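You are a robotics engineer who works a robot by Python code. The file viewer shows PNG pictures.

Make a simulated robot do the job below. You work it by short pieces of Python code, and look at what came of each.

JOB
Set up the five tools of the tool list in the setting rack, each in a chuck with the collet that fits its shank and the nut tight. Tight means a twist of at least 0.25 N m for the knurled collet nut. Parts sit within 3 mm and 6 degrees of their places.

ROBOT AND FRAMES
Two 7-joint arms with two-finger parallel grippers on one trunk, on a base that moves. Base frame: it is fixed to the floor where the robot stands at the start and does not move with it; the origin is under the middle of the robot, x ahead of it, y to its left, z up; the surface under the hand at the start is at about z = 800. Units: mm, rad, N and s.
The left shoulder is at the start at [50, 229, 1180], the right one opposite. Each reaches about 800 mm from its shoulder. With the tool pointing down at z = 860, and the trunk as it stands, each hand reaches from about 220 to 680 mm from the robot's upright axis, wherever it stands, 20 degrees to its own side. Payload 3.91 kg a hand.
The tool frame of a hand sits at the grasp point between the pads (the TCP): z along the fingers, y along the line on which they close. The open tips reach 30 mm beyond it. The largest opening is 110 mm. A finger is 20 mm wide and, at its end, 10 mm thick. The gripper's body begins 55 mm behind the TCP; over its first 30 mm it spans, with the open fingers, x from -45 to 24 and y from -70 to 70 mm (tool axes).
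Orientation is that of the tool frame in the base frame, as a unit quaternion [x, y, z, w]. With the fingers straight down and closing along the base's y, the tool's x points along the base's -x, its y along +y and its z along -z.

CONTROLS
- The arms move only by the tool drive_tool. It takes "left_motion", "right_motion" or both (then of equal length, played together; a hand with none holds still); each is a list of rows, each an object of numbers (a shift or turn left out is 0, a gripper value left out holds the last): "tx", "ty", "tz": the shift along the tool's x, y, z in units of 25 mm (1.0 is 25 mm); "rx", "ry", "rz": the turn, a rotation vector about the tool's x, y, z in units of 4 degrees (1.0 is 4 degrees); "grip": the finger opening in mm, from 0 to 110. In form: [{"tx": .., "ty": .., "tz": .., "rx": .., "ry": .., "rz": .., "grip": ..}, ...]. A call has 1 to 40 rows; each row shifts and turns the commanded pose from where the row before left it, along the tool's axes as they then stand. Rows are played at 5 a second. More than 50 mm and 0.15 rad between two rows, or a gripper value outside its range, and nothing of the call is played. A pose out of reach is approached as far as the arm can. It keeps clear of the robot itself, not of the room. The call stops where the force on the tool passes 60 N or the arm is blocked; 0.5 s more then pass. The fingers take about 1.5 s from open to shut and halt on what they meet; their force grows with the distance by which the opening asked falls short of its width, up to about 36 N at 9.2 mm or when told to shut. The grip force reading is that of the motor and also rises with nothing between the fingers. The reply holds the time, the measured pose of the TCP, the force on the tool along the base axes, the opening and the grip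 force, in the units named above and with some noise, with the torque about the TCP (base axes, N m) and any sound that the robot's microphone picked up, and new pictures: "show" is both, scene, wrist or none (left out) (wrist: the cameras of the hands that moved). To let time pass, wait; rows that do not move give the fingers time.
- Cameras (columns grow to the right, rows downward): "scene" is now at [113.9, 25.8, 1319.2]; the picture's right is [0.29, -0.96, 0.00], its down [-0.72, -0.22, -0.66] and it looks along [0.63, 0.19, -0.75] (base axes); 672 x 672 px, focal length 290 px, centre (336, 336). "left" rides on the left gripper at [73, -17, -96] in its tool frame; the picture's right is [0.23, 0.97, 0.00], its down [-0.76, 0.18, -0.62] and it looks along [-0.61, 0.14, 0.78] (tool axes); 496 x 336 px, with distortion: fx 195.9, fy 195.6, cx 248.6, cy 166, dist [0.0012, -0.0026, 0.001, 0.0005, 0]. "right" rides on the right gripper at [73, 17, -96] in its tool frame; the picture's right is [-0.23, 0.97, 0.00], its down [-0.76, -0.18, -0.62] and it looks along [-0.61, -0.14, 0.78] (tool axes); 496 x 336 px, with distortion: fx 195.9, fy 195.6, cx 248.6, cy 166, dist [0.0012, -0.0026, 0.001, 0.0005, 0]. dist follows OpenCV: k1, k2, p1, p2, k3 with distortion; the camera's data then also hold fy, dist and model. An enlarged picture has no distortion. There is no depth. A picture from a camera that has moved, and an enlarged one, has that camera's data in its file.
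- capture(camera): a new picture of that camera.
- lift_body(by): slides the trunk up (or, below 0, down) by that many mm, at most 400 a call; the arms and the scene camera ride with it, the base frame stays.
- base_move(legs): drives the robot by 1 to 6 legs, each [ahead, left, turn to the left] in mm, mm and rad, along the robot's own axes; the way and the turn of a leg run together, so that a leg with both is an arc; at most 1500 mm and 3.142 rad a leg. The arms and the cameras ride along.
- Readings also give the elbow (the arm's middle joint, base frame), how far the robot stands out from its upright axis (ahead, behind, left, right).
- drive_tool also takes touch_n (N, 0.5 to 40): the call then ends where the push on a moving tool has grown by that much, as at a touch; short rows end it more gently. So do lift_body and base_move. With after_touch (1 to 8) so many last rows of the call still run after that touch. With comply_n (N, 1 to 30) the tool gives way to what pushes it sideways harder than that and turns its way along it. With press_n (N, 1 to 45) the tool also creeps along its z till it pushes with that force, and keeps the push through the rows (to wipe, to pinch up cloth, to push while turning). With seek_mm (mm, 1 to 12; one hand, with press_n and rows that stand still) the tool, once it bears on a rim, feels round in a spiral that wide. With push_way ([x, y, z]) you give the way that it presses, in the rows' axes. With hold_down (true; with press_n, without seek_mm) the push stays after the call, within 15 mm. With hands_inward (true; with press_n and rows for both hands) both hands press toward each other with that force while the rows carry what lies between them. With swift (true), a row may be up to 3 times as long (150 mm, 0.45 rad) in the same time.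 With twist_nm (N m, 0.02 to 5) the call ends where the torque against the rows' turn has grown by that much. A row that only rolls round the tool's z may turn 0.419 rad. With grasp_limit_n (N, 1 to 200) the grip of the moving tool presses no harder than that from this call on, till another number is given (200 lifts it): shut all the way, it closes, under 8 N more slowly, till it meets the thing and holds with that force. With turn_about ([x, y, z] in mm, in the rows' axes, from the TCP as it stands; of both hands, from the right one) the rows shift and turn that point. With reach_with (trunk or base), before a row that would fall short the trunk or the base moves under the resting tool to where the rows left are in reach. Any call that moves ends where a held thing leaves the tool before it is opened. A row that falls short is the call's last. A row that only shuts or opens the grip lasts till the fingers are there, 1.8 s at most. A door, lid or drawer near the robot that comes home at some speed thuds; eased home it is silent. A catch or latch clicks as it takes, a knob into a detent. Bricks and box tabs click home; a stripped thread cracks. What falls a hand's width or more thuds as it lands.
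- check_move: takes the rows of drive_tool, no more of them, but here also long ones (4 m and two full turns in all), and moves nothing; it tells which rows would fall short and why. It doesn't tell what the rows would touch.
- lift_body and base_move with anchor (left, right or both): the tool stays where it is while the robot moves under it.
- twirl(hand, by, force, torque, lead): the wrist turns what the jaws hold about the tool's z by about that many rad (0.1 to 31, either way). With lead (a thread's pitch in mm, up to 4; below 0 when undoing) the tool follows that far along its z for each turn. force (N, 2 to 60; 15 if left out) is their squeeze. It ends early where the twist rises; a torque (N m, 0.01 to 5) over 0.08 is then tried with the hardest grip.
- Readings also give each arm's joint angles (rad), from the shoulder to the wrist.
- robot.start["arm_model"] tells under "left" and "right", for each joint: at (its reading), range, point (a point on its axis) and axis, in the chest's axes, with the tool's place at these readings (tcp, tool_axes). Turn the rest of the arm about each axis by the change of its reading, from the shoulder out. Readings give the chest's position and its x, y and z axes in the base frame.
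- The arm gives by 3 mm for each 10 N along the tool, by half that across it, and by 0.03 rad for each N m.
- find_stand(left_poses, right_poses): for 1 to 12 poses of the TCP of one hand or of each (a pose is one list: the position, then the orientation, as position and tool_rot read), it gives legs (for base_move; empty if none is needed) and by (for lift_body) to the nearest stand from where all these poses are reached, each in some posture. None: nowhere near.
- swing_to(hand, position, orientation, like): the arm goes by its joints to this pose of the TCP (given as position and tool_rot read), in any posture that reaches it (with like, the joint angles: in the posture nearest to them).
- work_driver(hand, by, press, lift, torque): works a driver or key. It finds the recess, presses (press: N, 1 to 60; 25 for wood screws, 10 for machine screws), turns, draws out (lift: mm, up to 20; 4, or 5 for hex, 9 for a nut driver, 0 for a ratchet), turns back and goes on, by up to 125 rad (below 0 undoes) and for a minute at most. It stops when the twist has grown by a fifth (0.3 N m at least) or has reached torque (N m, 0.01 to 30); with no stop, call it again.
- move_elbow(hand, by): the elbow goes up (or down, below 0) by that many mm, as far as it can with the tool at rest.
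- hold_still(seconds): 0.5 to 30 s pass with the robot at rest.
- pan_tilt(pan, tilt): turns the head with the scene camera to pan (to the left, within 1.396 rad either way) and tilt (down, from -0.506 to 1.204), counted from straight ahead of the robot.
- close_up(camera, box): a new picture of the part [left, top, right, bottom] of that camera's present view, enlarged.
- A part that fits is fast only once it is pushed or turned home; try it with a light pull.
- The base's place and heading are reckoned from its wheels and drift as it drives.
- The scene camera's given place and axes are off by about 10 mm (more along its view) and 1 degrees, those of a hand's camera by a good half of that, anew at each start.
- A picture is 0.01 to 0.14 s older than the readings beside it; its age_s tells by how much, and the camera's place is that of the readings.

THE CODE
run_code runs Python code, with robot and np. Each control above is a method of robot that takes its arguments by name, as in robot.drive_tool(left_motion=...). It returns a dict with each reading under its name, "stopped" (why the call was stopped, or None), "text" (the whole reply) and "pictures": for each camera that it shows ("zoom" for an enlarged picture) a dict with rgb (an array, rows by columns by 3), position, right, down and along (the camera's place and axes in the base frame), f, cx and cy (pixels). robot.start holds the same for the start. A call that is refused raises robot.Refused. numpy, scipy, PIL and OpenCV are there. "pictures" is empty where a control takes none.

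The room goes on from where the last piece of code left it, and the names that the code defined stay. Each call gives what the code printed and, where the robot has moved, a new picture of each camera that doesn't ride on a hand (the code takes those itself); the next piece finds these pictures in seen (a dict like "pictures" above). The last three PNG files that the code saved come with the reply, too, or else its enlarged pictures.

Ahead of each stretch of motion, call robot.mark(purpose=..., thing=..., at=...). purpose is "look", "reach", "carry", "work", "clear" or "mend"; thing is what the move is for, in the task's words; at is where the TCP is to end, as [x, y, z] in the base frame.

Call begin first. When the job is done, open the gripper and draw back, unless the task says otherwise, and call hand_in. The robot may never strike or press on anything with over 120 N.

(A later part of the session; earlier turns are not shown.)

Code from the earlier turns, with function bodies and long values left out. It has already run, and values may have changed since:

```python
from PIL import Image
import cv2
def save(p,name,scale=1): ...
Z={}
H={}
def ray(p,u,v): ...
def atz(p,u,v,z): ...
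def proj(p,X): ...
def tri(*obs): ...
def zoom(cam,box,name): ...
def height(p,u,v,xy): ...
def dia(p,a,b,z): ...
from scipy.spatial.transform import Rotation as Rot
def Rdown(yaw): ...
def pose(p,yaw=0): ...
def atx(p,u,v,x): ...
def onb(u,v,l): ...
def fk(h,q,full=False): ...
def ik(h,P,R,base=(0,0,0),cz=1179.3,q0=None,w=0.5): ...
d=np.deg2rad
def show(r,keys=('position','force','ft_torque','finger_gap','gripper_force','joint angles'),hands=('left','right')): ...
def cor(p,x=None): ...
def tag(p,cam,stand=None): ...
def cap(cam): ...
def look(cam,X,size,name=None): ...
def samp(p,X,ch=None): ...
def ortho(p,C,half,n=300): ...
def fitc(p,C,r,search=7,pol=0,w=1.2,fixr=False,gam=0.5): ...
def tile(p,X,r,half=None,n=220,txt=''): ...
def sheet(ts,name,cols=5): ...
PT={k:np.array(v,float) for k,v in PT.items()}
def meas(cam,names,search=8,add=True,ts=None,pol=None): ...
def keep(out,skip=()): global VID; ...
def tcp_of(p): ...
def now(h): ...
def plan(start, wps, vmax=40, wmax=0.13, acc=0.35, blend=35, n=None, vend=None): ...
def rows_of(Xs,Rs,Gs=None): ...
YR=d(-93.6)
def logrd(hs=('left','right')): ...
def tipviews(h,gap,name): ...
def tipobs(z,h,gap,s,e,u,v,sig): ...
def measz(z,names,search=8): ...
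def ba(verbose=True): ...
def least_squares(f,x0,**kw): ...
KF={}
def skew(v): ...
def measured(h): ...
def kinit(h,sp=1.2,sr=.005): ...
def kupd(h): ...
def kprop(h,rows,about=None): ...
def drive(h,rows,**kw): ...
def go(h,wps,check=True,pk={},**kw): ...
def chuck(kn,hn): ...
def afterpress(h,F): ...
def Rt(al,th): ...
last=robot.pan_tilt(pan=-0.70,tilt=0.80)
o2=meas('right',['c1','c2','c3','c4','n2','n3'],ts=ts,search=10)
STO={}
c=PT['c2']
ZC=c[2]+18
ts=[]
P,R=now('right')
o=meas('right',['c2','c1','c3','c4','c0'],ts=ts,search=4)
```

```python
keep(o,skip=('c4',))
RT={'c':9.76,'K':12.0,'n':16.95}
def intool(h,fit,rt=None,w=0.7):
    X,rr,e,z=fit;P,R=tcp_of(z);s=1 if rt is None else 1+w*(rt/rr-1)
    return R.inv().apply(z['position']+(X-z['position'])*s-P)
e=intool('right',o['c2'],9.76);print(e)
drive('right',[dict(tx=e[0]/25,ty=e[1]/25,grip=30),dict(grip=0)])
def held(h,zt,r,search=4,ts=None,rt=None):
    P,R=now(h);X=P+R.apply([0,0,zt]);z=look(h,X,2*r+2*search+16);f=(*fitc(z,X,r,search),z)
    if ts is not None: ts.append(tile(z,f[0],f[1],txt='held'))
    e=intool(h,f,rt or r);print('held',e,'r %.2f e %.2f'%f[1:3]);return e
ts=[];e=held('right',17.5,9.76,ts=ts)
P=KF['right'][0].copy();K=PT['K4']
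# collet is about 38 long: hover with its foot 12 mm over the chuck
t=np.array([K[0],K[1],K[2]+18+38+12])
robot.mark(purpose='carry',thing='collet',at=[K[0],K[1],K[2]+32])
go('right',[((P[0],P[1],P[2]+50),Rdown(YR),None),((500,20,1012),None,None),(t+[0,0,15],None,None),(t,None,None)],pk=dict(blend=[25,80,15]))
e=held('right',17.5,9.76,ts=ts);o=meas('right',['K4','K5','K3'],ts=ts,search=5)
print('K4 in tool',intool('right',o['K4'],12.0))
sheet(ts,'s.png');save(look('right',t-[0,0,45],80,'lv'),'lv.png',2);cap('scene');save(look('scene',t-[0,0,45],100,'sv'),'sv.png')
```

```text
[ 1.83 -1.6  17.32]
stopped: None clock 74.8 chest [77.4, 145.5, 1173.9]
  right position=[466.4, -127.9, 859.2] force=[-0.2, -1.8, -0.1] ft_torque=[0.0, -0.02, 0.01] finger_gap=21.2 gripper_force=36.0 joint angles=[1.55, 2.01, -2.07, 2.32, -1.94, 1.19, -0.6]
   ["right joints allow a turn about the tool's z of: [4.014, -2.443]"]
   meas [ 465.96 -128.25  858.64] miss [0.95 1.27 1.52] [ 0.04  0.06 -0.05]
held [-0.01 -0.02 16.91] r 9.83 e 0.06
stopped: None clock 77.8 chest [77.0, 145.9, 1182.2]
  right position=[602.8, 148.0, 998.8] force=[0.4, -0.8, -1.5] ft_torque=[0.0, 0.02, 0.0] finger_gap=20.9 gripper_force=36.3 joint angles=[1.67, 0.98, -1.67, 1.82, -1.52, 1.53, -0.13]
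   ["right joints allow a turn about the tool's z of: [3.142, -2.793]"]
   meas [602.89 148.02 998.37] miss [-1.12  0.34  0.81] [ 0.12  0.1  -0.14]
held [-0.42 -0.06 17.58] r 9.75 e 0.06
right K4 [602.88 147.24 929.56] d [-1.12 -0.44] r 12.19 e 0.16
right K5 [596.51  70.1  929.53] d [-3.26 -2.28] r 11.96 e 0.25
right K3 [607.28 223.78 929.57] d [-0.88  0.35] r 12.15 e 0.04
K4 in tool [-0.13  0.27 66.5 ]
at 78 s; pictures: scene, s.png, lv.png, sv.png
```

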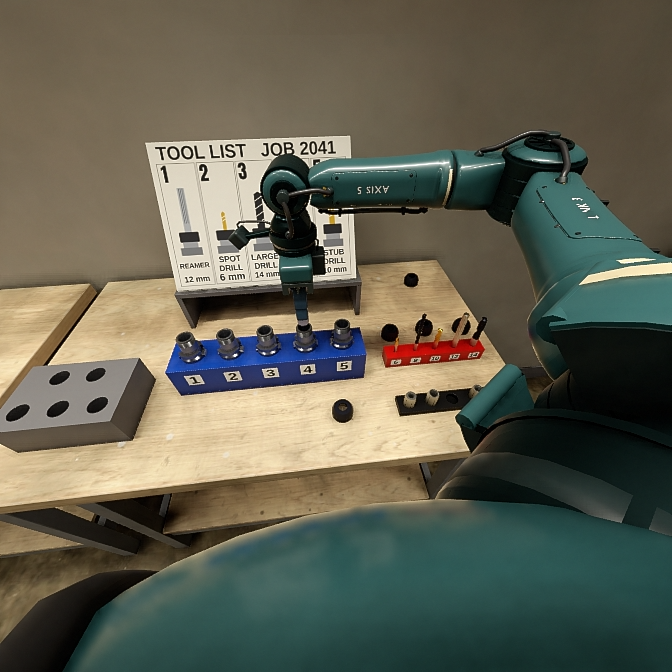

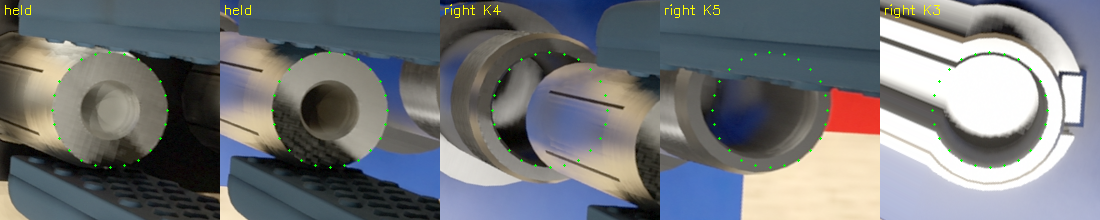

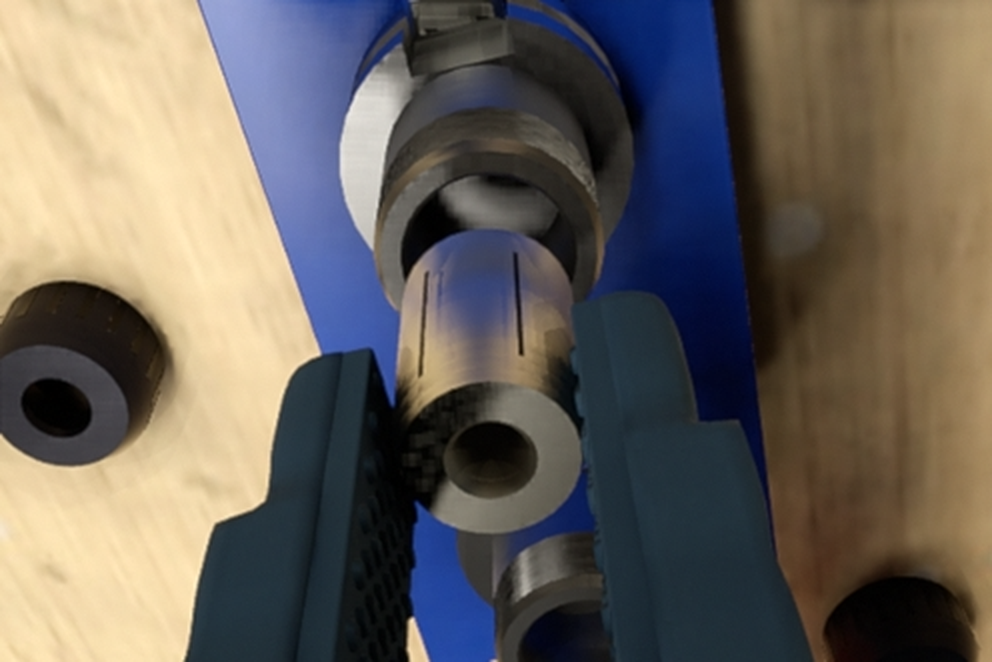

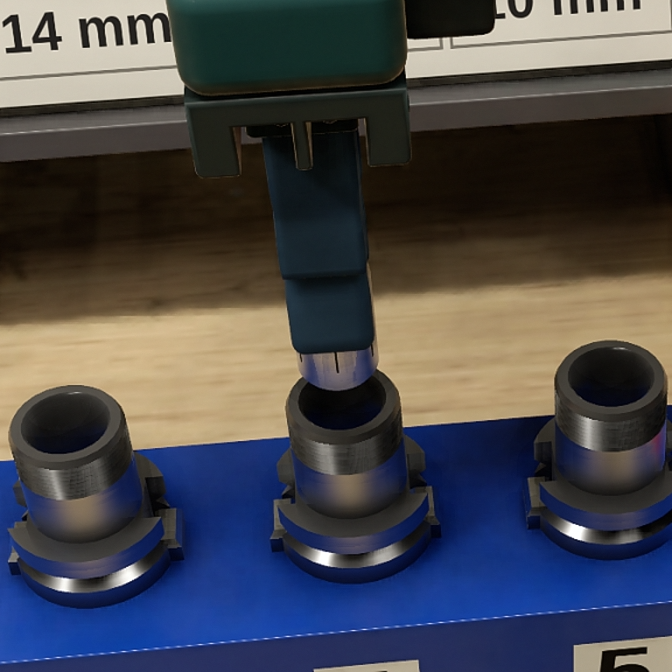

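```python
P=KF['right'][0].copy()
go('right',[((P[0],P[1]+.2,962),None,None)],pk=dict(vmax=5,acc=1),touch_n=6)
assert last['stopped'] is None
save(look('right',K+[0,0,5],70,'lv'),'lv0.png',1.5)
robot.mark(purpose='clear',thing='collet',at=[P[0],P[1],990])
drive('right',[dict(grip=38)])
cap('right');cap('scene');save(look('right',K+[0,0,5],70,'lv'),'lv.png',1.5)
for zz_ in (4,7,10):
    X=K+[0,0,zz_];f=fitc(Z['lv'],X,9.76,6);print(zz_,f)
```

```text
stopped: None clock 80.0 chest [76.8, 145.9, 1182.5]
  right position=[602.6, 149.5, 962.0] force=[-0.6, -0.9, 1.2] ft_torque=[-0.08, -0.03, 0.01] finger_gap=20.9 gripper_force=35.7 joint angles=[1.62, 0.97, -1.73, 1.81, -1.57, 1.45, -0.13]
   ["right joints allow a turn about the tool's z of: [3.142, -2.793]"]
   meas [602.64 148.88 961.82] miss [-0.79  0.87 -0.18] [ 0.05  0.11 -0.09]
stopped: None clock 80.8 chest [76.9, 145.9, 1182.5]
  right position=[602.5, 149.6, 961.9] force=[0.1, -0.4, 0.9] ft_torque=[-0.01, 0.0, -0.02] finger_gap=37.8 gripper_force=0.0 joint angles=[1.62, 0.97, -1.73, 1.81, -1.57, 1.45, -0.13]
   ["right joints allow a turn about the tool's z of: [3.142, -2.793]"]
4 (array([603.67, 149.4 , 933.56]), np.float64(10.145754187942563), np.float64(0.2736299984553927))
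7 (array([603.71, 150.72, 936.56]), np.float64(10.358938195267287), np.float64(0.20400559264926119))
10 (array([603.82, 152.64, 939.56]), np.float64(10.349547761340675), np.float64(0.1848349649990792))
at 81 s; pictures: scene, lv0.png, lv.png
```

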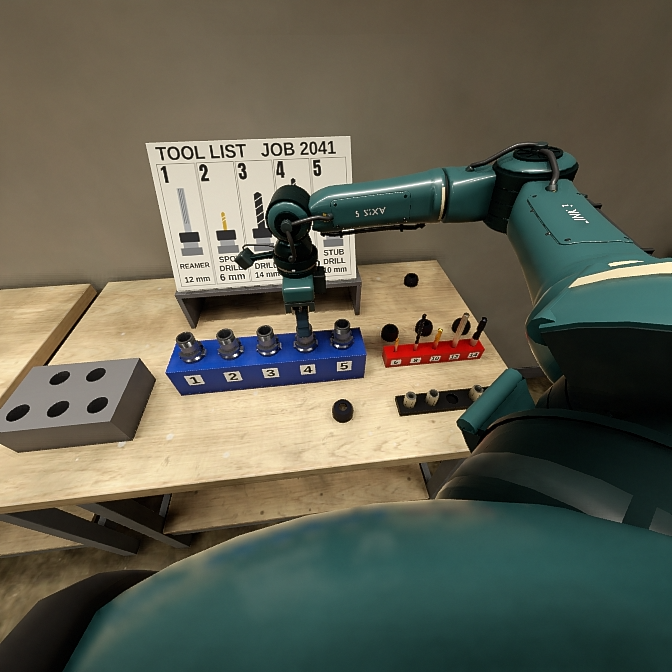

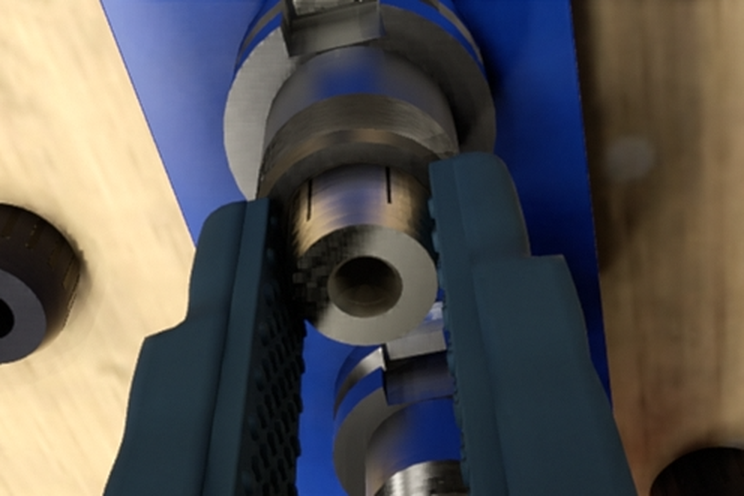

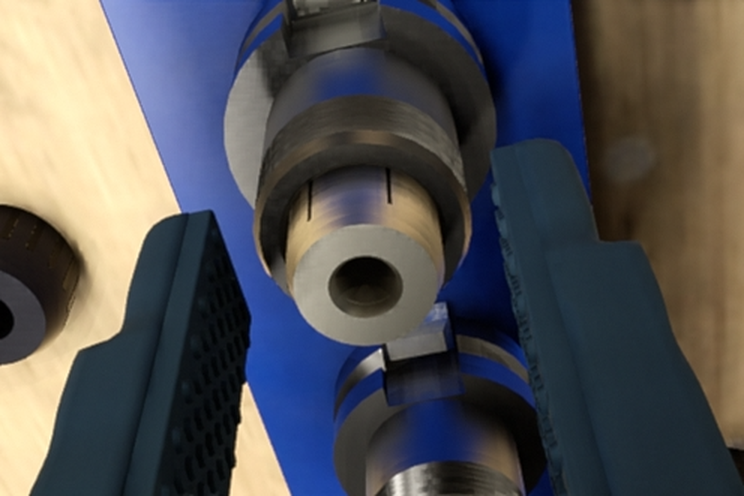

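```python
def collet(cn,Kn):
    c=PT[cn].copy();K=PT[Kn];zc=c[2]+20;P=KF['right'][0].copy()
    robot.mark(purpose='reach',thing='collet',at=[c[0]-1,c[1],zc])
    g=np.array([c[0]-1,c[1]-.3,zc])
    go('right',[((P[0],P[1],1000),Rdown(YR),None),((490,min(P[1]-60,30),985),None,None),(g+[0,0,55],None,None),(g,None,None)],pk=dict(blend=[18,70,25],acc=.3))
    P,R=now('right');o=meas('right',[cn],search=4);e=intool('right',o[cn],9.76);print('in tool',e)
    assert np.abs(e[:2]).max()<3.5 and o[cn][2]<.15
    drive('right',[dict(tx=e[0]*.7/25,ty=e[1]*.8/25,grip=30),dict(grip=0)])
    assert 19<last['right_finger_gap']<23
    e=held('right',e[2],9.76)
    P=KF['right'][0].copy();t=np.array([K[0]-.8,K[1],930.5+e[2]+36+13])-Rdown(YR).apply([e[0],e[1],0])
    robot.mark(purpose='carry',thing='collet',at=[t[0],t[1],944.5+e[2]])
    go('right',[((P[0],P[1],P[2]+50),Rdown(YR),None),((500,20,1012),None,None),(t+[0,0,15],None,None),(t,None,None)],pk=dict(blend=[25,80,15]))
    ts=[];e=held('right',e[2],9.76,ts=ts)
    P,R=tcp_of(H['right']);z=look('right',K,60);X,rr,er=fitc(z,K+[0,0,1],12.05,4,fixr=True);ts.append(tile(z,X,rr));sheet(ts,'s.png',2)
    m=intool('right',(X,rr,er,z));print('mouth in tool',m,rr,er)
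    cap('scene');save(look('scene',t-[0,0,45],100,'sv'),'sv.png')
    return e,m
def seat(e,m,Kn):
    P,R=KF['right'][:2];dl=(m-e)*[.6,.9,0];print('shift',dl)
    assert np.abs(dl).max()<3
    t=P+R.apply(dl)
    go('right',[((t[0],t[1],P[2]-8),None,None),((t[0],t[1],944.5+e[2]-2.5),None,None)],pk=dict(vmax=5,acc=1,blend=3),touch_n=5)
    Pm=measured('right')[0];print('collet top at',Pm[2]-e[2])
    if Pm[2]-e[2]>947.5: raise RuntimeError('high')
    robot.mark(purpose='clear',thing='collet',at=[P[0],P[1],1000])
    drive('right',[dict(grip=38)])
    cap('right');save(look('right',PT[Kn]+[0,0,8],70,'lv'),'lv.png',1.5)
e,m=collet('c0','K5')
```

```text
stopped: None clock 83.6 chest [77.1, 145.6, 1177.6]
  right position=[469.8, -41.7, 857.7] force=[-0.2, -0.2, -0.3] ft_torque=[0.02, 0.01, -0.01] finger_gap=37.8 gripper_force=0.0 joint angles=[1.34, 1.67, -1.92, 2.37, -1.98, 1.17, -0.2]
   ["right joints allow a turn about the tool's z of: [3.142, -2.793]"]
   meas [469.85 -42.36 857.53] miss [-0.55 -1.99 -1.58] [ 0.02  0.   -0.09]
right c0 [470.47 -40.92 839.11] d [-0.93 -0.86] r 9.83 e 0.03
in tool [ 2.46  0.52 17.68]
stopped: None clock 84.2 chest [77.0, 145.6, 1177.6]
  right position=[470.9, -38.6, 858.5] force=[0.2, -0.6, 1.8] ft_torque=[0.0, 0.04, -0.04] finger_gap=21.1 gripper_force=36.0 joint angles=[1.35, 1.66, -1.91, 2.37, -1.98, 1.17, -0.19]
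   ["right joints allow a turn about the tool's z of: [3.142, -2.793]"]
   meas [470.55 -39.25 858.64] miss [-0.15  0.26  0.21] [-0.    0.07 -0.11]
held [ 1.39 -0.2  18.04] r 9.72 e 0.05
stopped: None clock 86.6 chest [76.7, 146.7, 1184.1]
  right position=[597.9, 71.7, 996.9] force=[0.3, -0.6, -0.1] ft_torque=[-0.03, -0.01, -0.01] finger_gap=21.1 gripper_force=36.5 joint angles=[1.67, 1.22, -1.68, 1.95, -1.54, 1.54, -0.25]
   ["right joints allow a turn about the tool's z of: [3.142, -2.618]"]
   meas [599.11  71.03 997.21] miss [ 0.04  0.06 -0.33] [ 0.07 -0.02 -0.1 ]
held [ 1.09 -0.08 18.6 ] r 9.69 e 0.04
mouth in tool [ 1.02 -0.73 66.99] 11.889437773067833 0.11733961984309049
at 87 s; pictures: scene, s.png, sv.png
```

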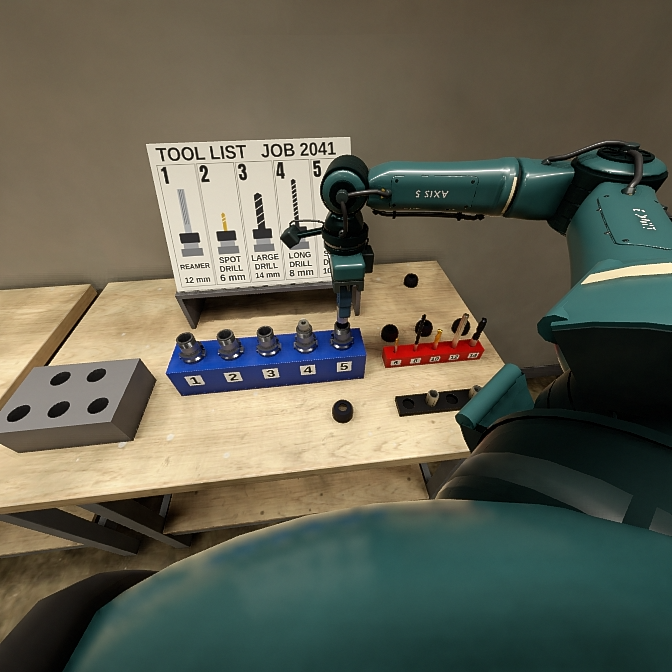

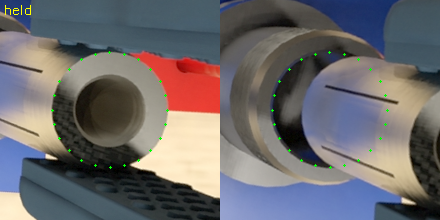

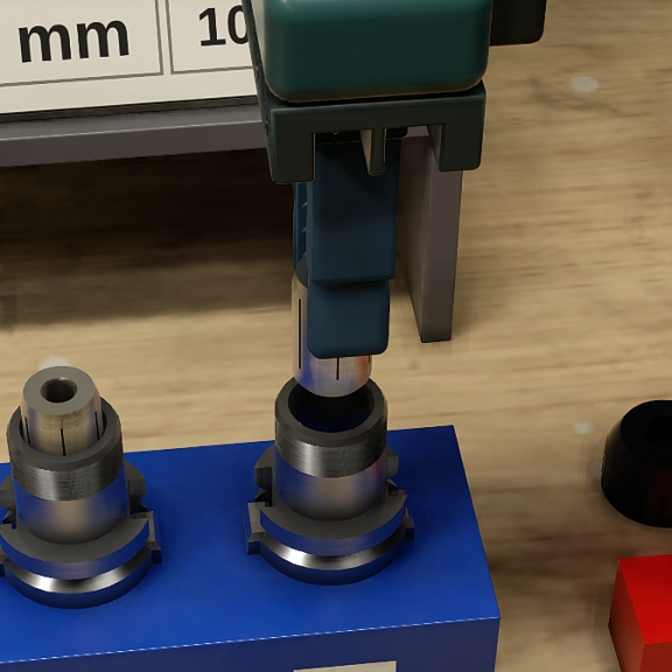

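```python
seat(e,m,'K5')
cap('scene');save(look('scene',PT['K5']+[0,35,0],100,'sv'),'sv.png')
```

```text
shift [-0.04 -0.58  0.  ]
stopped: None clock 88.7 chest [76.4, 146.8, 1184.2]
  right position=[598.3, 71.4, 962.9] force=[0.4, -0.1, 3.0] ft_torque=[-0.01, 0.02, 0.05] finger_gap=21.1 gripper_force=36.2 joint angles=[1.6, 1.21, -1.71, 1.94, -1.6, 1.46, -0.24]
   ["right joints allow a turn about the tool's z of: [3.142, -2.618]"]
   meas [598.54  70.77 962.16] miss [ 0.03 -0.21  1.56] [ 0.02 -0.01 -0.09]
collet top at 943.5622580661405
stopped: None clock 89.3 chest [76.9, 146.8, 1184.0]
  right position=[598.9, 73.1, 959.9] force=[1.3, 0.7, 0.3] ft_torque=[-0.01, 0.0, 0.0] finger_gap=38.2 gripper_force=0.1 joint angles=[1.6, 1.21, -1.71, 1.94, -1.61, 1.46, -0.24]
   ["right joints allow a turn about the tool's z of: [3.142, -2.618]"]
at 89 s; pictures: scene, lv.png, sv.png
```

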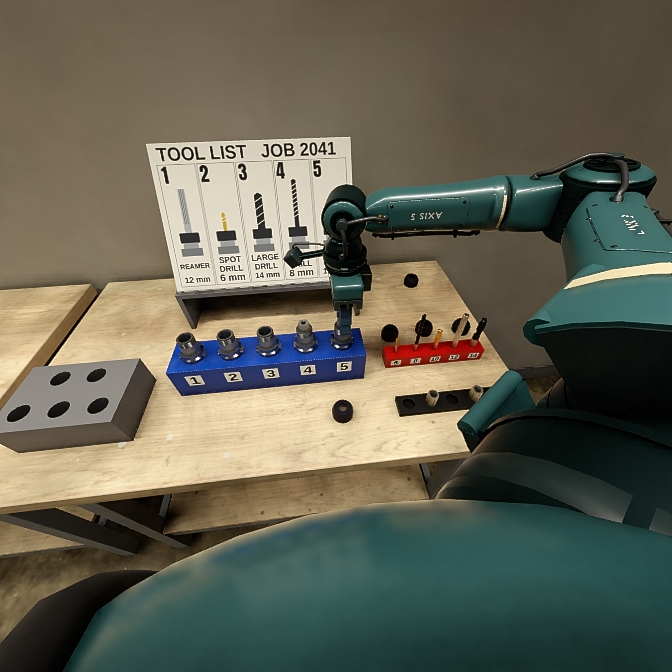

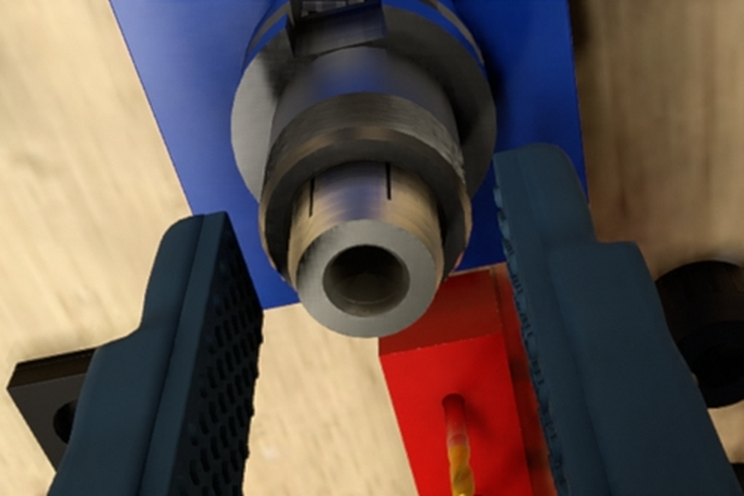

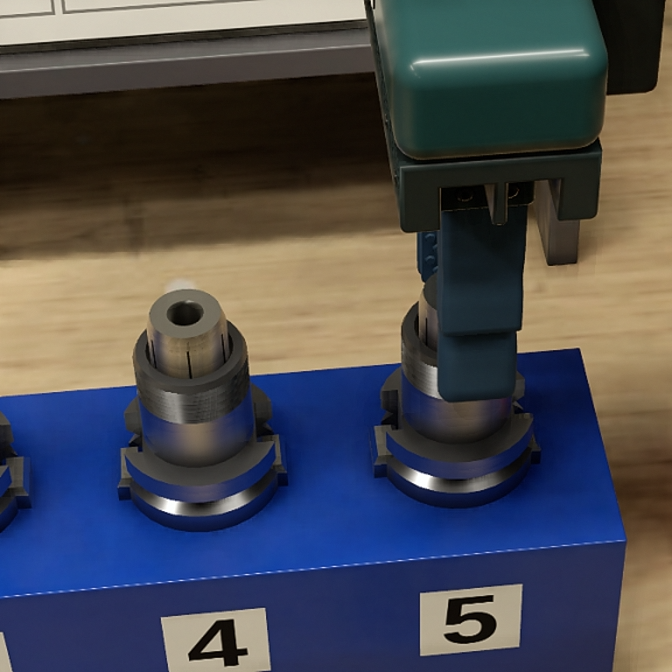

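```python
e,m=collet('c1','K3');seat(e,m,'K3')
```

```text
stopped: None clock 92.1 chest [76.0, 146.2, 1178.5]
  right position=[467.4, -84.0, 857.2] force=[0.2, 0.3, -1.0] ft_torque=[-0.02, 0.0, 0.01] finger_gap=38.2 gripper_force=0.0 joint angles=[1.37, 1.83, -1.96, 2.35, -1.97, 1.13, -0.37]
   ["right joints allow a turn about the tool's z of: [3.491, -2.618]"]
   meas [467.64 -84.72 857.29] miss [-0.11  0.66 -1.83] [ 0.05 -0.01 -0.05]
right c1 [467.89 -84.36 839.12] d [-0.86  0.72] r 9.76 e 0.04
in tool [ 1.06 -0.07 18.25]
stopped: None clock 93.1 chest [76.0, 146.2, 1178.5]
  right position=[468.8, -81.7, 859.0] force=[0.3, -0.7, 1.5] ft_torque=[0.02, -0.01, -0.01] finger_gap=21.0 gripper_force=36.5 joint angles=[1.37, 1.82, -1.96, 2.35, -1.97, 1.13, -0.37]
   ["right joints allow a turn about the tool's z of: [3.491, -2.618]"]
   meas [468.08 -82.91 859.06] miss [0.38 1.47 0.47] [ 0.01 -0.   -0.14]
held [-4.17 -0.42 26.3 ] r 8.90 e 0.12
stopped: None clock 96.3 chest [76.5, 146.6, 1178.4]
  right position=[606.6, 227.5, 1006.8] force=[-0.2, 0.1, -1.8] ft_torque=[0.0, 0.0, 0.01] finger_gap=20.9 gripper_force=35.8 joint angles=[1.61, 0.72, -1.57, 1.62, -1.54, 1.6, -0.08]
   ["right joints allow a turn about the tool's z of: [2.967, -2.793]"]
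   meas [ 606.75  227.3  1006.27] miss [-1.29 -0.26  0.47] [ 0.12  0.03 -0.16]
held [-5.59 -0.73 28.82] r 9.49 e 0.20
mouth in tool [-3.3  -0.17 75.16] 11.998970727147285 0.09943024718131831
shift [1.37 0.51 0.  ]
stopped: stopped in row 7 (right hand): the force on the tool changed by as much as was asked; the commanded pose now lies on the row's line, as far along as the tool got clock 98.1 chest [76.2, 146.6, 1178.3]
  right position=[607.6, 229.8, 987.6] force=[-0.1, 0.7, 0.7] ft_torque=[0.01, 0.0, 0.01] finger_gap=20.9 gripper_force=36.1 joint angles=[1.58, 0.72, -1.58, 1.61, -1.57, 1.56, -0.08]
   ["right joints allow a turn about the tool's z of: [2.967, -2.793]", "stopped in row 7 (right hand): the force on the tool changed by as much as was asked; the commanded pose now lies on the row's line, as far along as the tool got"]
   meas [607.67 229.08 987.11] miss [-0.33  0.32 16.29] [ 0.06  0.01 -0.18]
collet top at 958.2904050078839
Traceback (most recent call last):
  File "code42", line 1, in <module>
    e,m=collet('c1','K3');seat(e,m,'K3')
                          ~~~~^^^^^^^^^^
  File "code40", line 26, in seat
    if Pm[2]-e[2]>947.5: raise RuntimeError('high')
                         ^^^^^^^^^^^^^^^^^^^^^^^^^^
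RuntimeError: high
at 98 s; pictures: scene, s.png, sv.png
```

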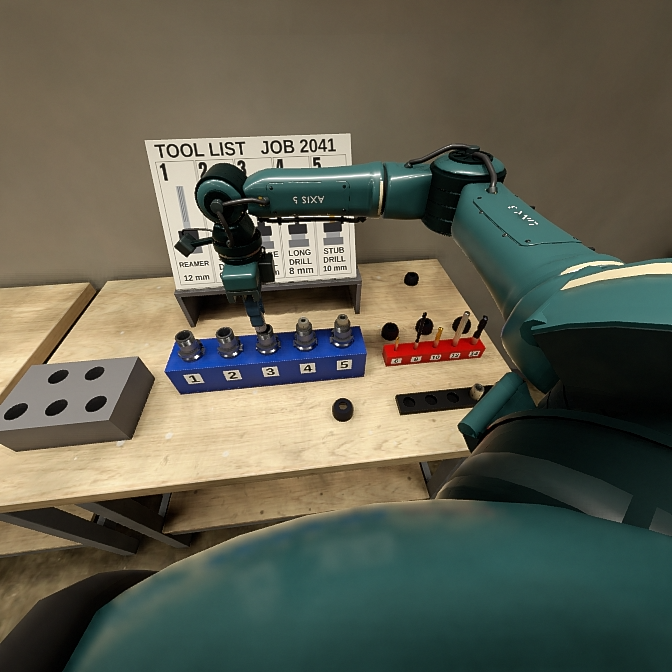

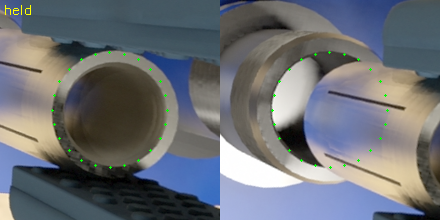

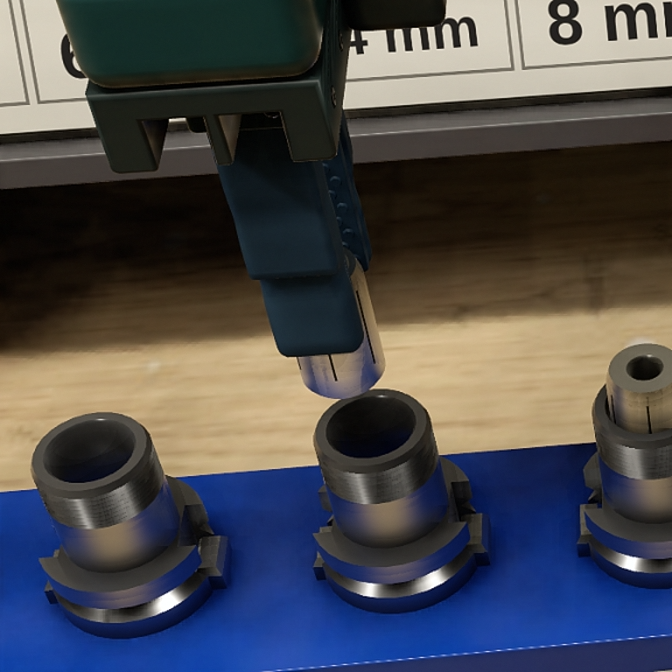

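```python
ts=[];P,R=now('right');X=P+R.apply([0.5,0,18.3]);z=look('right',X,50)
for r0 in (9.76,8.0):
    f=(*fitc(z,X,r0,1.5,w=.5),z);ts.append(tile(z,f[0],f[1],n=330));print(intool('right',f),f[1:3])
K=PT['K3'];z=look('right',K,60,'lv');f=(*fitc(z,K+[0,0,1],14.7,3,fixr=True,w=.6),z);ts.append(tile(z,f[0],f[1],n=330));print(f[0],intool('right',f),f[1:3])
sheet(ts,'s.png',3);save(z,'lv.png',2);cap('scene');save(look('scene',K+[0,0,10],80,'sv'),'sv.png')
```

```text
[ 0.19 -0.05 18.3 ] (np.float64(9.707954330876767), np.float64(0.05445920719945888))
[ 0.14 -0.09 18.3 ] (np.float64(7.858176348476634), np.float64(0.1038248181187119))
[605.37 224.38 930.57] [-4.27 -2.06 56.04] (np.float64(14.505680836764324), np.float64(0.17603328314615646))
at 98 s; pictures: s.png, lv.png, sv.png
```

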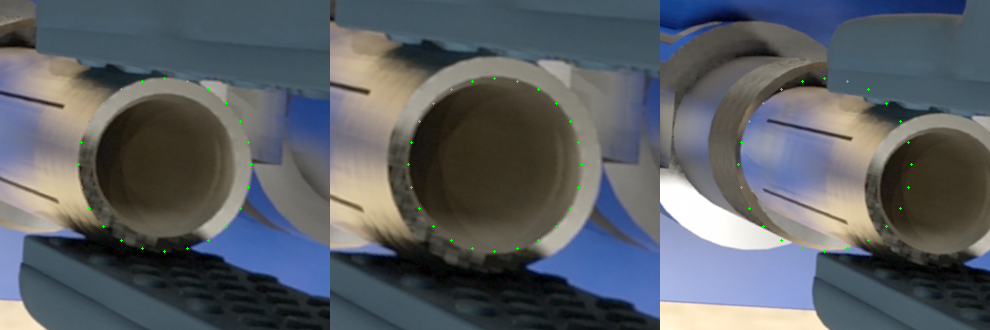

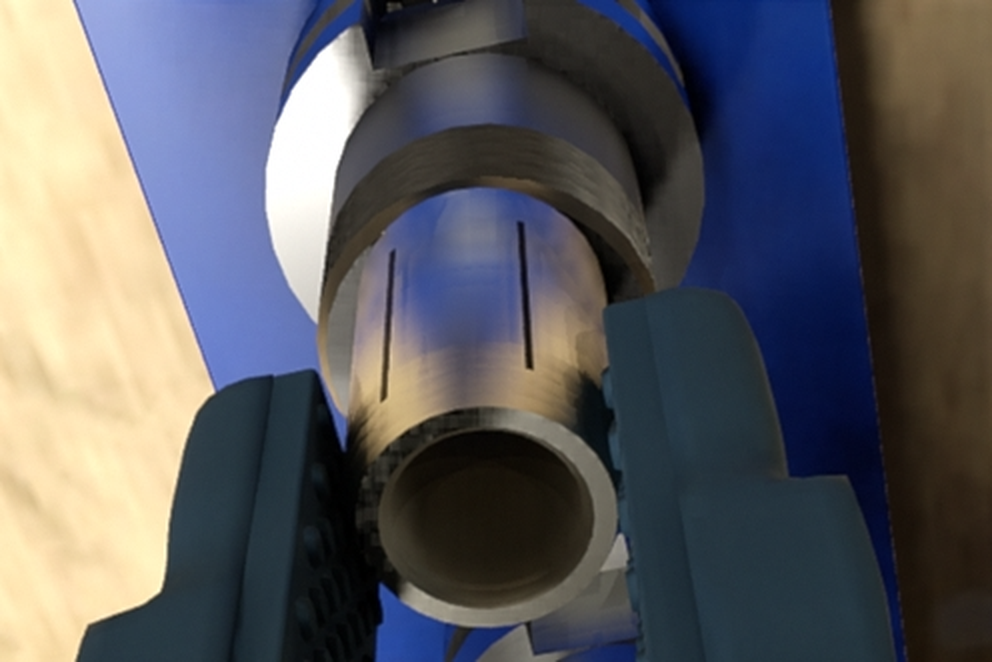

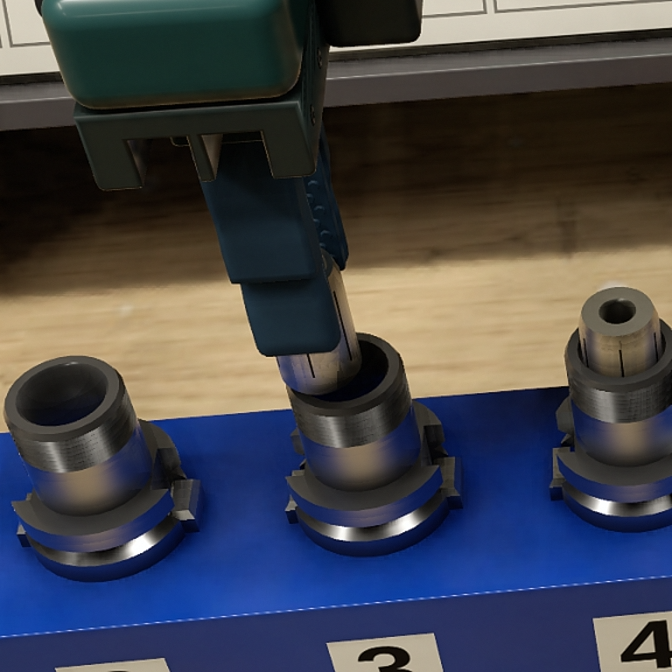

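```python
e=np.array([.2,0,18.3]);P=KF['right'][0].copy()
robot.mark(purpose='mend',thing='collet',at=[607.1,223.9,962])
go('right',[((P[0],P[1]-1,P[2]+3.5),None,None),((607.1,223.9,P[2]+3.5),None,None)],pk=dict(vmax=5,acc=1,blend=2))
seat(e,e,'K3')
def held(h,zt,r,search=1.6,ts=None,rt=None,x0=0.):
    P,R=now(h);X=P+R.apply([x0,0,zt]);z=look(h,X,2*r+2*search+20);f=(*fitc(z,X,r,search,w=.6),z)
    if ts is not None: ts.append(tile(z,f[0],f[1],txt='held'))
    e=intool(h,f,rt or r);print('held',e,'r %.2f e %.2f'%f[1:3])
    if abs(f[1]/r-1)>.025: raise RuntimeError('bad fit')
    return e
```

```text
stopped: None clock 99.1 chest [76.5, 146.7, 1178.4]
  right position=[607.1, 225.5, 990.8] force=[0.6, 0.0, -0.5] ft_torque=[0.02, 0.03, -0.02] finger_gap=20.9 gripper_force=35.7 joint angles=[1.58, 0.73, -1.58, 1.62, -1.56, 1.57, -0.08]
   ["right joints allow a turn about the tool's z of: [2.967, -2.793]"]
   meas [607.81 224.57 990.11] miss [ 0.71  0.67 -0.46] [ 0.   -0.02 -0.09]
shift [0. 0. 0.]
stopped: None clock 100.9 chest [76.1, 146.6, 1178.5]
  right position=[607.0, 224.9, 962.8] force=[-1.4, -0.6, 4.1] ft_torque=[-0.05, 0.06, 0.01] finger_gap=20.9 gripper_force=36.0 joint angles=[1.53, 0.73, -1.6, 1.62, -1.6, 1.52, -0.09]
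   ["right joints allow a turn about the tool's z of: [2.967, -2.793]"]
   meas [607.33 224.86 962.88] miss [0.03 0.79 2.58] [-0.02 -0.04 -0.06]
collet top at 944.5825466509866
stopped: None clock 102.0 chest [76.4, 146.7, 1178.4]
  right position=[607.0, 224.9, 962.8] force=[0.6, -0.7, 0.3] ft_torque=[-0.01, 0.01, -0.01] finger_gap=37.6 gripper_force=0.0 joint angles=[1.54, 0.73, -1.6, 1.62, -1.6, 1.52, -0.08]
   ["right joints allow a turn about the tool's z of: [2.967, -2.793]"]
at 102 s; pictures: scene, lv.png
```

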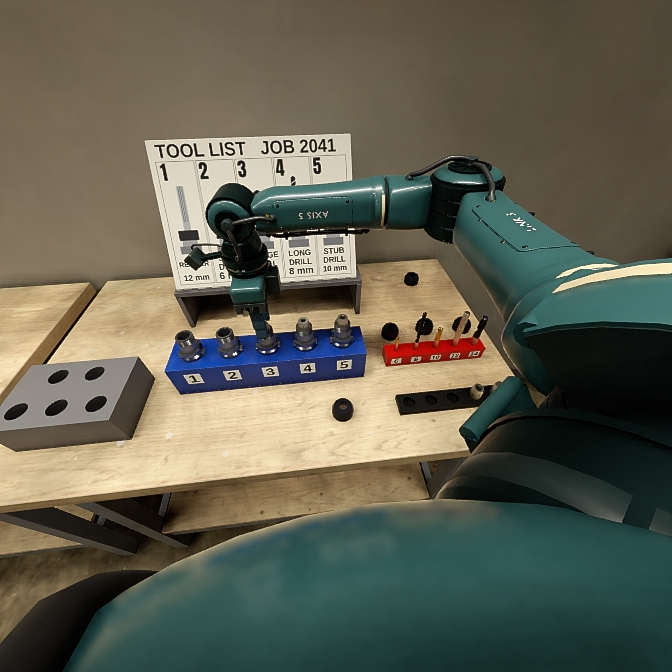

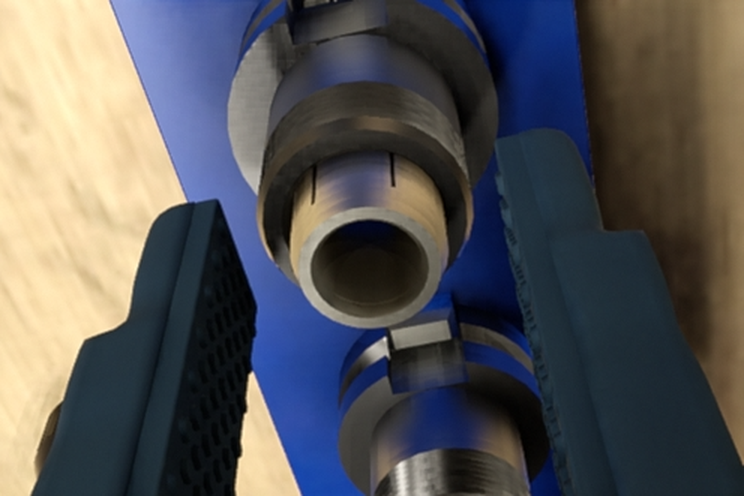

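```python
def collet(cn,Kn):
    c=PT[cn].copy();K=PT[Kn];zc=c[2]+20;P=KF['right'][0].copy()
    g=np.array([c[0]-1,c[1]+.3,zc])
    robot.mark(purpose='reach',thing='collet',at=list(g))
    go('right',[((P[0],P[1],1000),Rdown(YR),None),((490,min(P[1]-60,30),985),None,None),(g+[0,0,55],None,None),(g,None,None)],pk=dict(blend=[18,70,25],acc=.3))
    P,R=now('right');o=meas('right',[cn],search=3);e=intool('right',o[cn],9.76);print('in tool',e)
    assert np.abs(e[:2]).max()<3.5 and o[cn][2]<.15 and abs(o[cn][1]-9.76)<.25
    if np.abs(e[:2]).max()>1: drive('right',[dict(tx=e[0]*.7/25,ty=e[1]*.8/25,grip=30),dict(grip=0)]);x0=.3*e[0]
    else: drive('right',[dict(grip=0)]);x0=e[0]
    assert 19<last['right_finger_gap']<23
    e=held('right',e[2],9.76,x0=x0)
    P=KF['right'][0].copy();t=np.array([K[0]-.8,K[1]+.3,930.5+e[2]+38+11])-Rdown(YR).apply([e[0],e[1],0])
    robot.mark(purpose='carry',thing='collet',at=[t[0],t[1],944.5+e[2]])
    go('right',[((P[0],P[1],P[2]+50),Rdown(YR),None),((500,20,1012),None,None),(t+[0,0,15],None,None),(t,None,None)],pk=dict(blend=[25,80,15]))
    ts=[];e=held('right',e[2],9.76,ts=ts,x0=e[0])
    P,R=tcp_of(H['right']);z=look('right',K,60);X,rr,er=fitc(z,K+[0,0,1],12.05,3,fixr=True,w=.7);ts.append(tile(z,X,rr));sheet(ts,'s.png',2)
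    m=intool('right',(X,rr,er,z));print('mouth in tool',m,rr,er)
    return e,m
e,m=collet('c3','K1')
assert np.abs((m-e)[:2]).max()<2
seat(e,m,'K1')
```

```text
stopped: None clock 105.7 chest [76.5, 144.7, 1171.6]
  right position=[464.9, -175.7, 859.7] force=[-0.4, 0.4, 0.8] ft_torque=[0.0, 0.0, -0.03] finger_gap=37.6 gripper_force=0.0 joint angles=[1.38, 2.1, -1.95, 2.25, -1.85, 1.09, -0.78]
   ["right joints allow a turn about the tool's z of: [4.014, -2.269]"]
   meas [ 464.5  -176.52  859.21] miss [ 2.02 -1.62  0.09] [-0.04  0.03 -0.16]
right c3 [ 462.45 -175.39  839.11] d [-1.02 -0.19] r 9.89 e 0.03
in tool [ 2.52 -1.59 18.52]
stopped: None clock 106.3 chest [76.5, 144.7, 1171.6]
  right position=[463.8, -173.2, 859.0] force=[0.5, -1.5, 0.5] ft_torque=[0.01, 0.03, 0.04] finger_gap=21.2 gripper_force=36.3 joint angles=[1.37, 2.1, -1.95, 2.26, -1.86, 1.09, -0.77]
   ["right joints allow a turn about the tool's z of: [4.014, -2.269]"]
   meas [ 463.75 -173.23  858.91] miss [ 1.27  0.72 -0.29] [ 0.01  0.01 -0.15]
held [ 0.46 -0.02 18.11] r 9.81 e 0.04
stopped: None clock 110.6 chest [77.3, 147.3, 1185.0]
  right position=[614.7, 376.2, 997.2] force=[0.8, -0.1, -0.5] ft_torque=[0.01, -0.02, 0.01] finger_gap=20.8 gripper_force=36.2 joint angles=[1.54, 0.21, -1.5, 1.02, -1.63, 1.61, -0.17]
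   ["right joints allow a turn about the tool's z of: [3.142, -2.793]"]
   meas [614.93 375.75 997.18] miss [-1.    2.86 -0.43] [ 0.01 -0.03 -0.14]
held [ 0.49 -0.08 18.17] r 9.75 e 0.04
mouth in tool [-3.47  1.04 66.65] 12.083385669165127 0.11836218427535414
Traceback (most recent call last):
  File "code45", line 21, in <module>
    assert np.abs((m-e)[:2]).max()<2
           ^^^^^^^^^^^^^^^^^^^^^^^^^
AssertionError
at 111 s; pictures: scene, s.png
```

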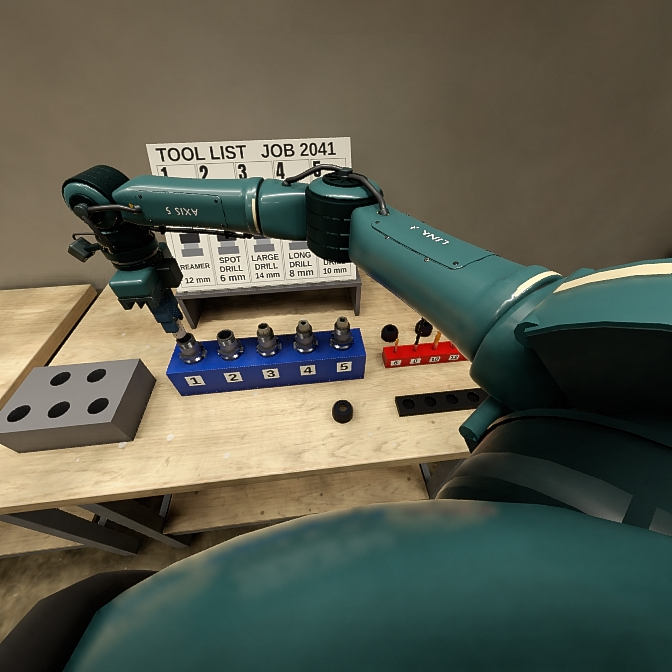

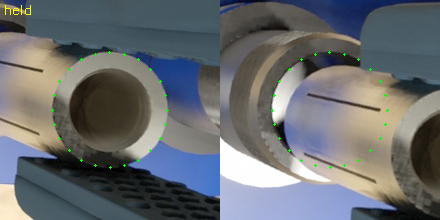

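```python
def seat(e,m,Kn):
    P,R=KF['right'][:2];dl=(m-e)*[.85,.9,0];print('shift',dl)
    assert np.abs(dl).max()<4.5
    t=P+R.apply(dl)
    go('right',[((t[0],t[1],P[2]-6),None,None),((t[0],t[1],944.5+e[2]-2.5),None,None)],pk=dict(vmax=5,acc=1,blend=3),touch_n=5)
    Pm=measured('right')[0];print('collet top at',Pm[2]-e[2])
    if Pm[2]-e[2]>947.5: raise RuntimeError('high')
    robot.mark(purpose='clear',thing='collet',at=[P[0],P[1],1000])
    drive('right',[dict(grip=38)])
    cap('right');save(look('right',PT[Kn]+[0,0,8],70,'lv'),'lv.png',1.5)
seat(e,m,'K1')
```

```text
shift [-3.36  1.    0.  ]
stopped: None clock 112.6 chest [76.9, 147.2, 1185.1]
  right position=[615.8, 371.0, 963.2] force=[-0.4, 0.7, 4.8] ft_torque=[0.02, 0.04, -0.02] finger_gap=20.8 gripper_force=35.6 joint angles=[1.49, 0.22, -1.52, 1.03, -1.66, 1.55, -0.18]
   ["right joints allow a turn about the tool's z of: [3.142, -2.793]"]
   meas [615.55 370.76 962.89] miss [-0.5  -0.52  2.72] [ 0.05 -0.01 -0.15]
collet top at 944.7222405372723
stopped: None clock 113.6 chest [77.2, 147.3, 1185.0]
  right position=[615.8, 371.0, 963.1] force=[1.0, 0.1, -0.5] ft_torque=[-0.03, -0.01, 0.01] finger_gap=38.0 gripper_force=0.0 joint angles=[1.49, 0.22, -1.52, 1.03, -1.66, 1.55, -0.18]
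   ["right joints allow a turn about the tool's z of: [3.142, -2.793]"]
at 114 s; pictures: scene, lv.png
```

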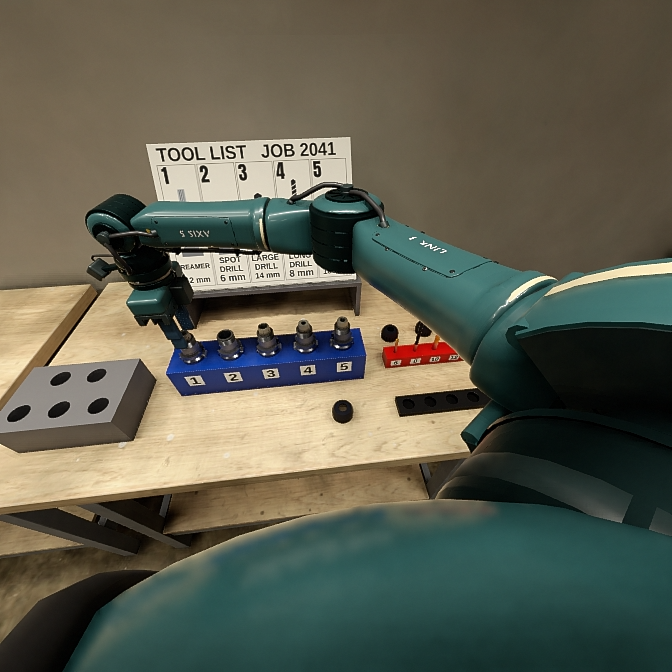

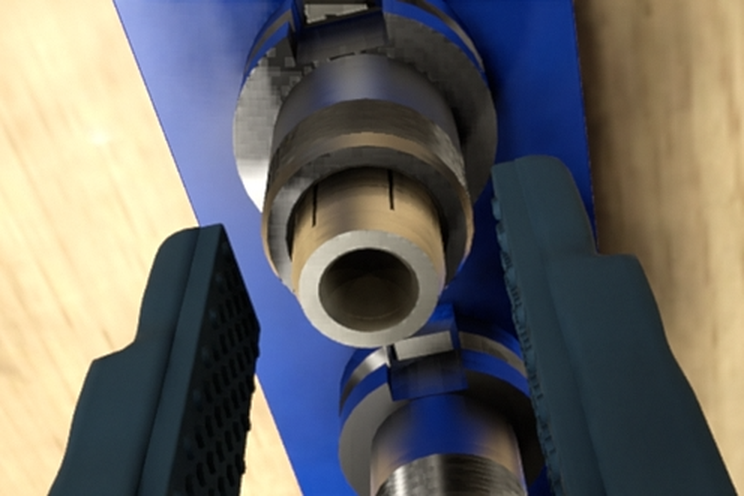

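```python
e,m=collet('c4','K2')
seat(e,m,'K2')
```

```text
stopped: None clock 118.2 chest [76.9, 146.4, 1186.3]
  right position=[460.4, -220.9, 857.8] force=[-0.7, 0.0, 0.5] ft_torque=[0.0, 0.02, 0.02] finger_gap=38.0 gripper_force=0.1 joint angles=[1.32, 2.15, -1.97, 2.14, -1.8, 0.99, -0.95]
   ["right joints allow a turn about the tool's z of: [4.189, -2.094]"]
   meas [ 460.82 -220.69  857.47] miss [ 0.98 -0.82 -1.65] [ 0.02  0.01 -0.1 ]
right c4 [ 460.23 -218.16  839.12] d [-0.61  2.01] r 9.74 e 0.05
in tool [ 2.12 -1.17 18.2 ]
stopped: None clock 118.9 chest [76.9, 146.5, 1186.3]
  right position=[460.2, -218.4, 858.9] force=[0.2, -1.1, 0.0] ft_torque=[-0.01, -0.01, 0.0] finger_gap=21.0 gripper_force=36.1 joint angles=[1.32, 2.15, -1.97, 2.15, -1.81, 0.99, -0.94]
   ["right joints allow a turn about the tool's z of: [4.189, -2.094]"]
   meas [ 460.35 -218.43  858.55] miss [0.68 0.44 0.52] [-0.01  0.01 -0.12]
held [ 0.05 -0.06 18.36] r 9.74 e 0.05
stopped: None clock 123.0 chest [76.8, 145.8, 1181.3]
  right position=[609.0, 299.9, 1000.6] force=[-0.8, 0.7, -0.6] ft_torque=[0.01, 0.01, 0.01] finger_gap=20.9 gripper_force=35.7 joint angles=[1.51, 0.49, -1.44, 1.38, -1.65, 1.66, -0.09]
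   ["right joints allow a turn about the tool's z of: [3.142, -2.793]"]
   meas [ 609.79  299.38 1000.8 ] miss [-1.77  0.51  2.95] [-0.    0.   -0.13]
held [ 0.09 -0.1  18.33] r 9.76 e 0.06
mouth in tool [-1.08  1.2  70.46] 12.166063133339728 0.09636178487148479
shift [-0.99  1.17  0.  ]
stopped: stopped in row 9 (right hand): the force on the tool changed by as much as was asked; the commanded pose now lies on the row's line, as far along as the tool got clock 125.6 chest [76.7, 145.8, 1181.3]
  right position=[611.5, 298.7, 963.5] force=[-0.7, -0.6, 1.0] ft_torque=[0.0, -0.03, 0.02] finger_gap=20.9 gripper_force=35.8 joint angles=[1.45, 0.49, -1.46, 1.37, -1.69, 1.6, -0.1]
   ["right joints allow a turn about the tool's z of: [3.142, -2.793]", "stopped in row 9 (right hand): the force on the tool changed by as much as was asked; the commanded pose now lies on the row's line, as far along as the tool got"]
   meas [611.89 298.37 962.77] miss [0.35 0.26 2.44] [-0.05 -0.03 -0.12]
collet top at 944.4401514072026
stopped: None clock 126.1 chest [76.7, 145.8, 1181.3]
  right position=[611.5, 298.7, 963.5] force=[0.1, 1.0, 0.1] ft_torque=[0.0, -0.02, -0.02] finger_gap=37.8 gripper_force=0.1 joint angles=[1.45, 0.49, -1.46, 1.37, -1.69, 1.6, -0.1]
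   ["right joints allow a turn about the tool's z of: [3.142, -2.793]"]
at 126 s; pictures: scene, s.png, lv.png
```

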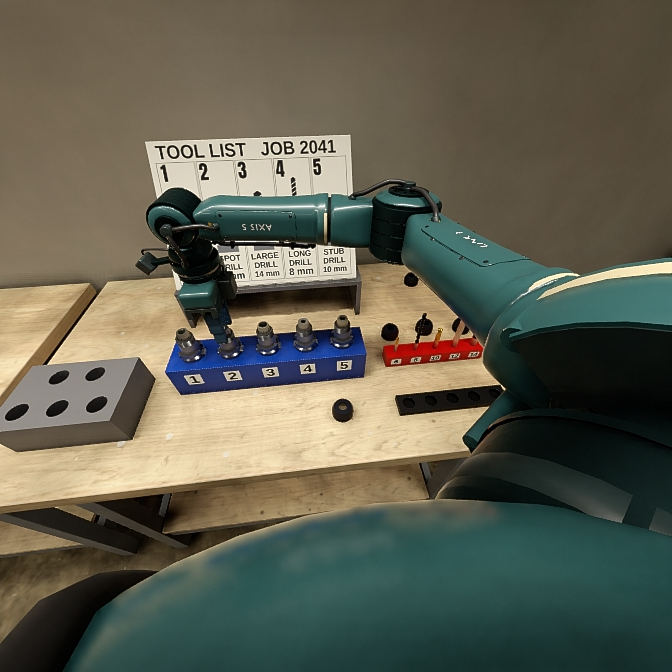

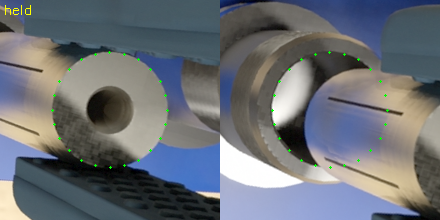

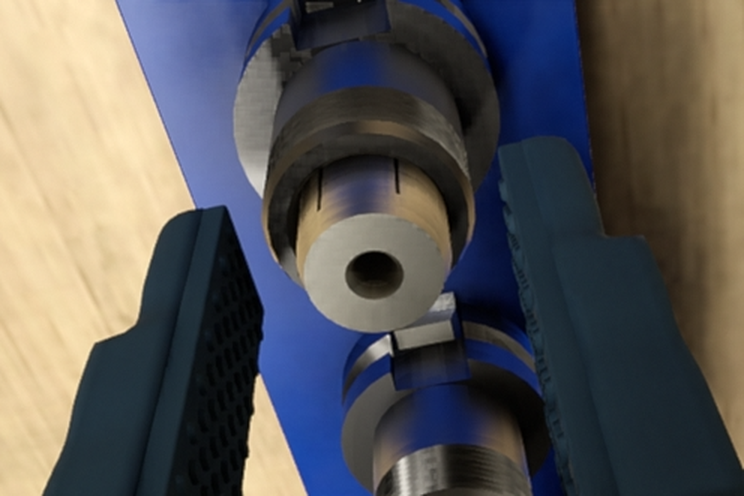

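```python
cap('scene')
for n in ('t1','t2'): Z[n]=tag(Z[n],'scene',0)
def st2(X,s):
    t=STO[s];c0=np.array([600,150,0.]);return Rot.from_euler('z',t[2]/100).apply(X-c0)+c0+[t[0],t[1],0]
b=atz(Z['t1'],66,503,799);zr=height(Z['t1'],94,426,b)[0][2];print(b,zr)
TL={}
for nm,n,f,t in [(6,'t1',(185,397),(225,283)),(8,'t1',(361,440),(494,138)),(10,'t1',(542,483),(624,326)),(12,'t2',(198,406),(375,136)),(14,'t2',(390,452),(559,230))]:
    b=atz(Z[n],*f,832);tp,er=height(Z[n],*t,b);TL[nm]=(st2(b,0),st2(tp,0));print(nm,*TL[nm],er)
z=look('scene',TL[8][0]+[0,0,45],120,'sv')
im=z['rgb'].copy()
for nm in TL:
    for X in TL[nm]: cv2.drawMarker(im,tuple(np.int32(proj(z,X))),(0,255,0),0,12,1)
Image.fromarray(im).save('sv.png')
```

```text
[575.03 -25.48 799.  ] 831.3337278901597
6 [591.16 -47.22 832.  ] [591.25 -46.67 875.03] 0.5615945903955164
8 [588.83 -92.68 832.  ] [589.17 -91.39 937.48] 1.328596191746167
10 [ 586.94 -137.96  832.  ] [ 587.32 -136.9   890.16] 1.1203105725978735
12 [ 583.33 -182.74  832.  ] [ 583.48 -182.41  928.45] 0.3698642851448926
14 [ 581.34 -227.73  832.  ] [ 581.59 -227.3   913.17] 0.4978770906190077
at 126 s; pictures: sv.png
```

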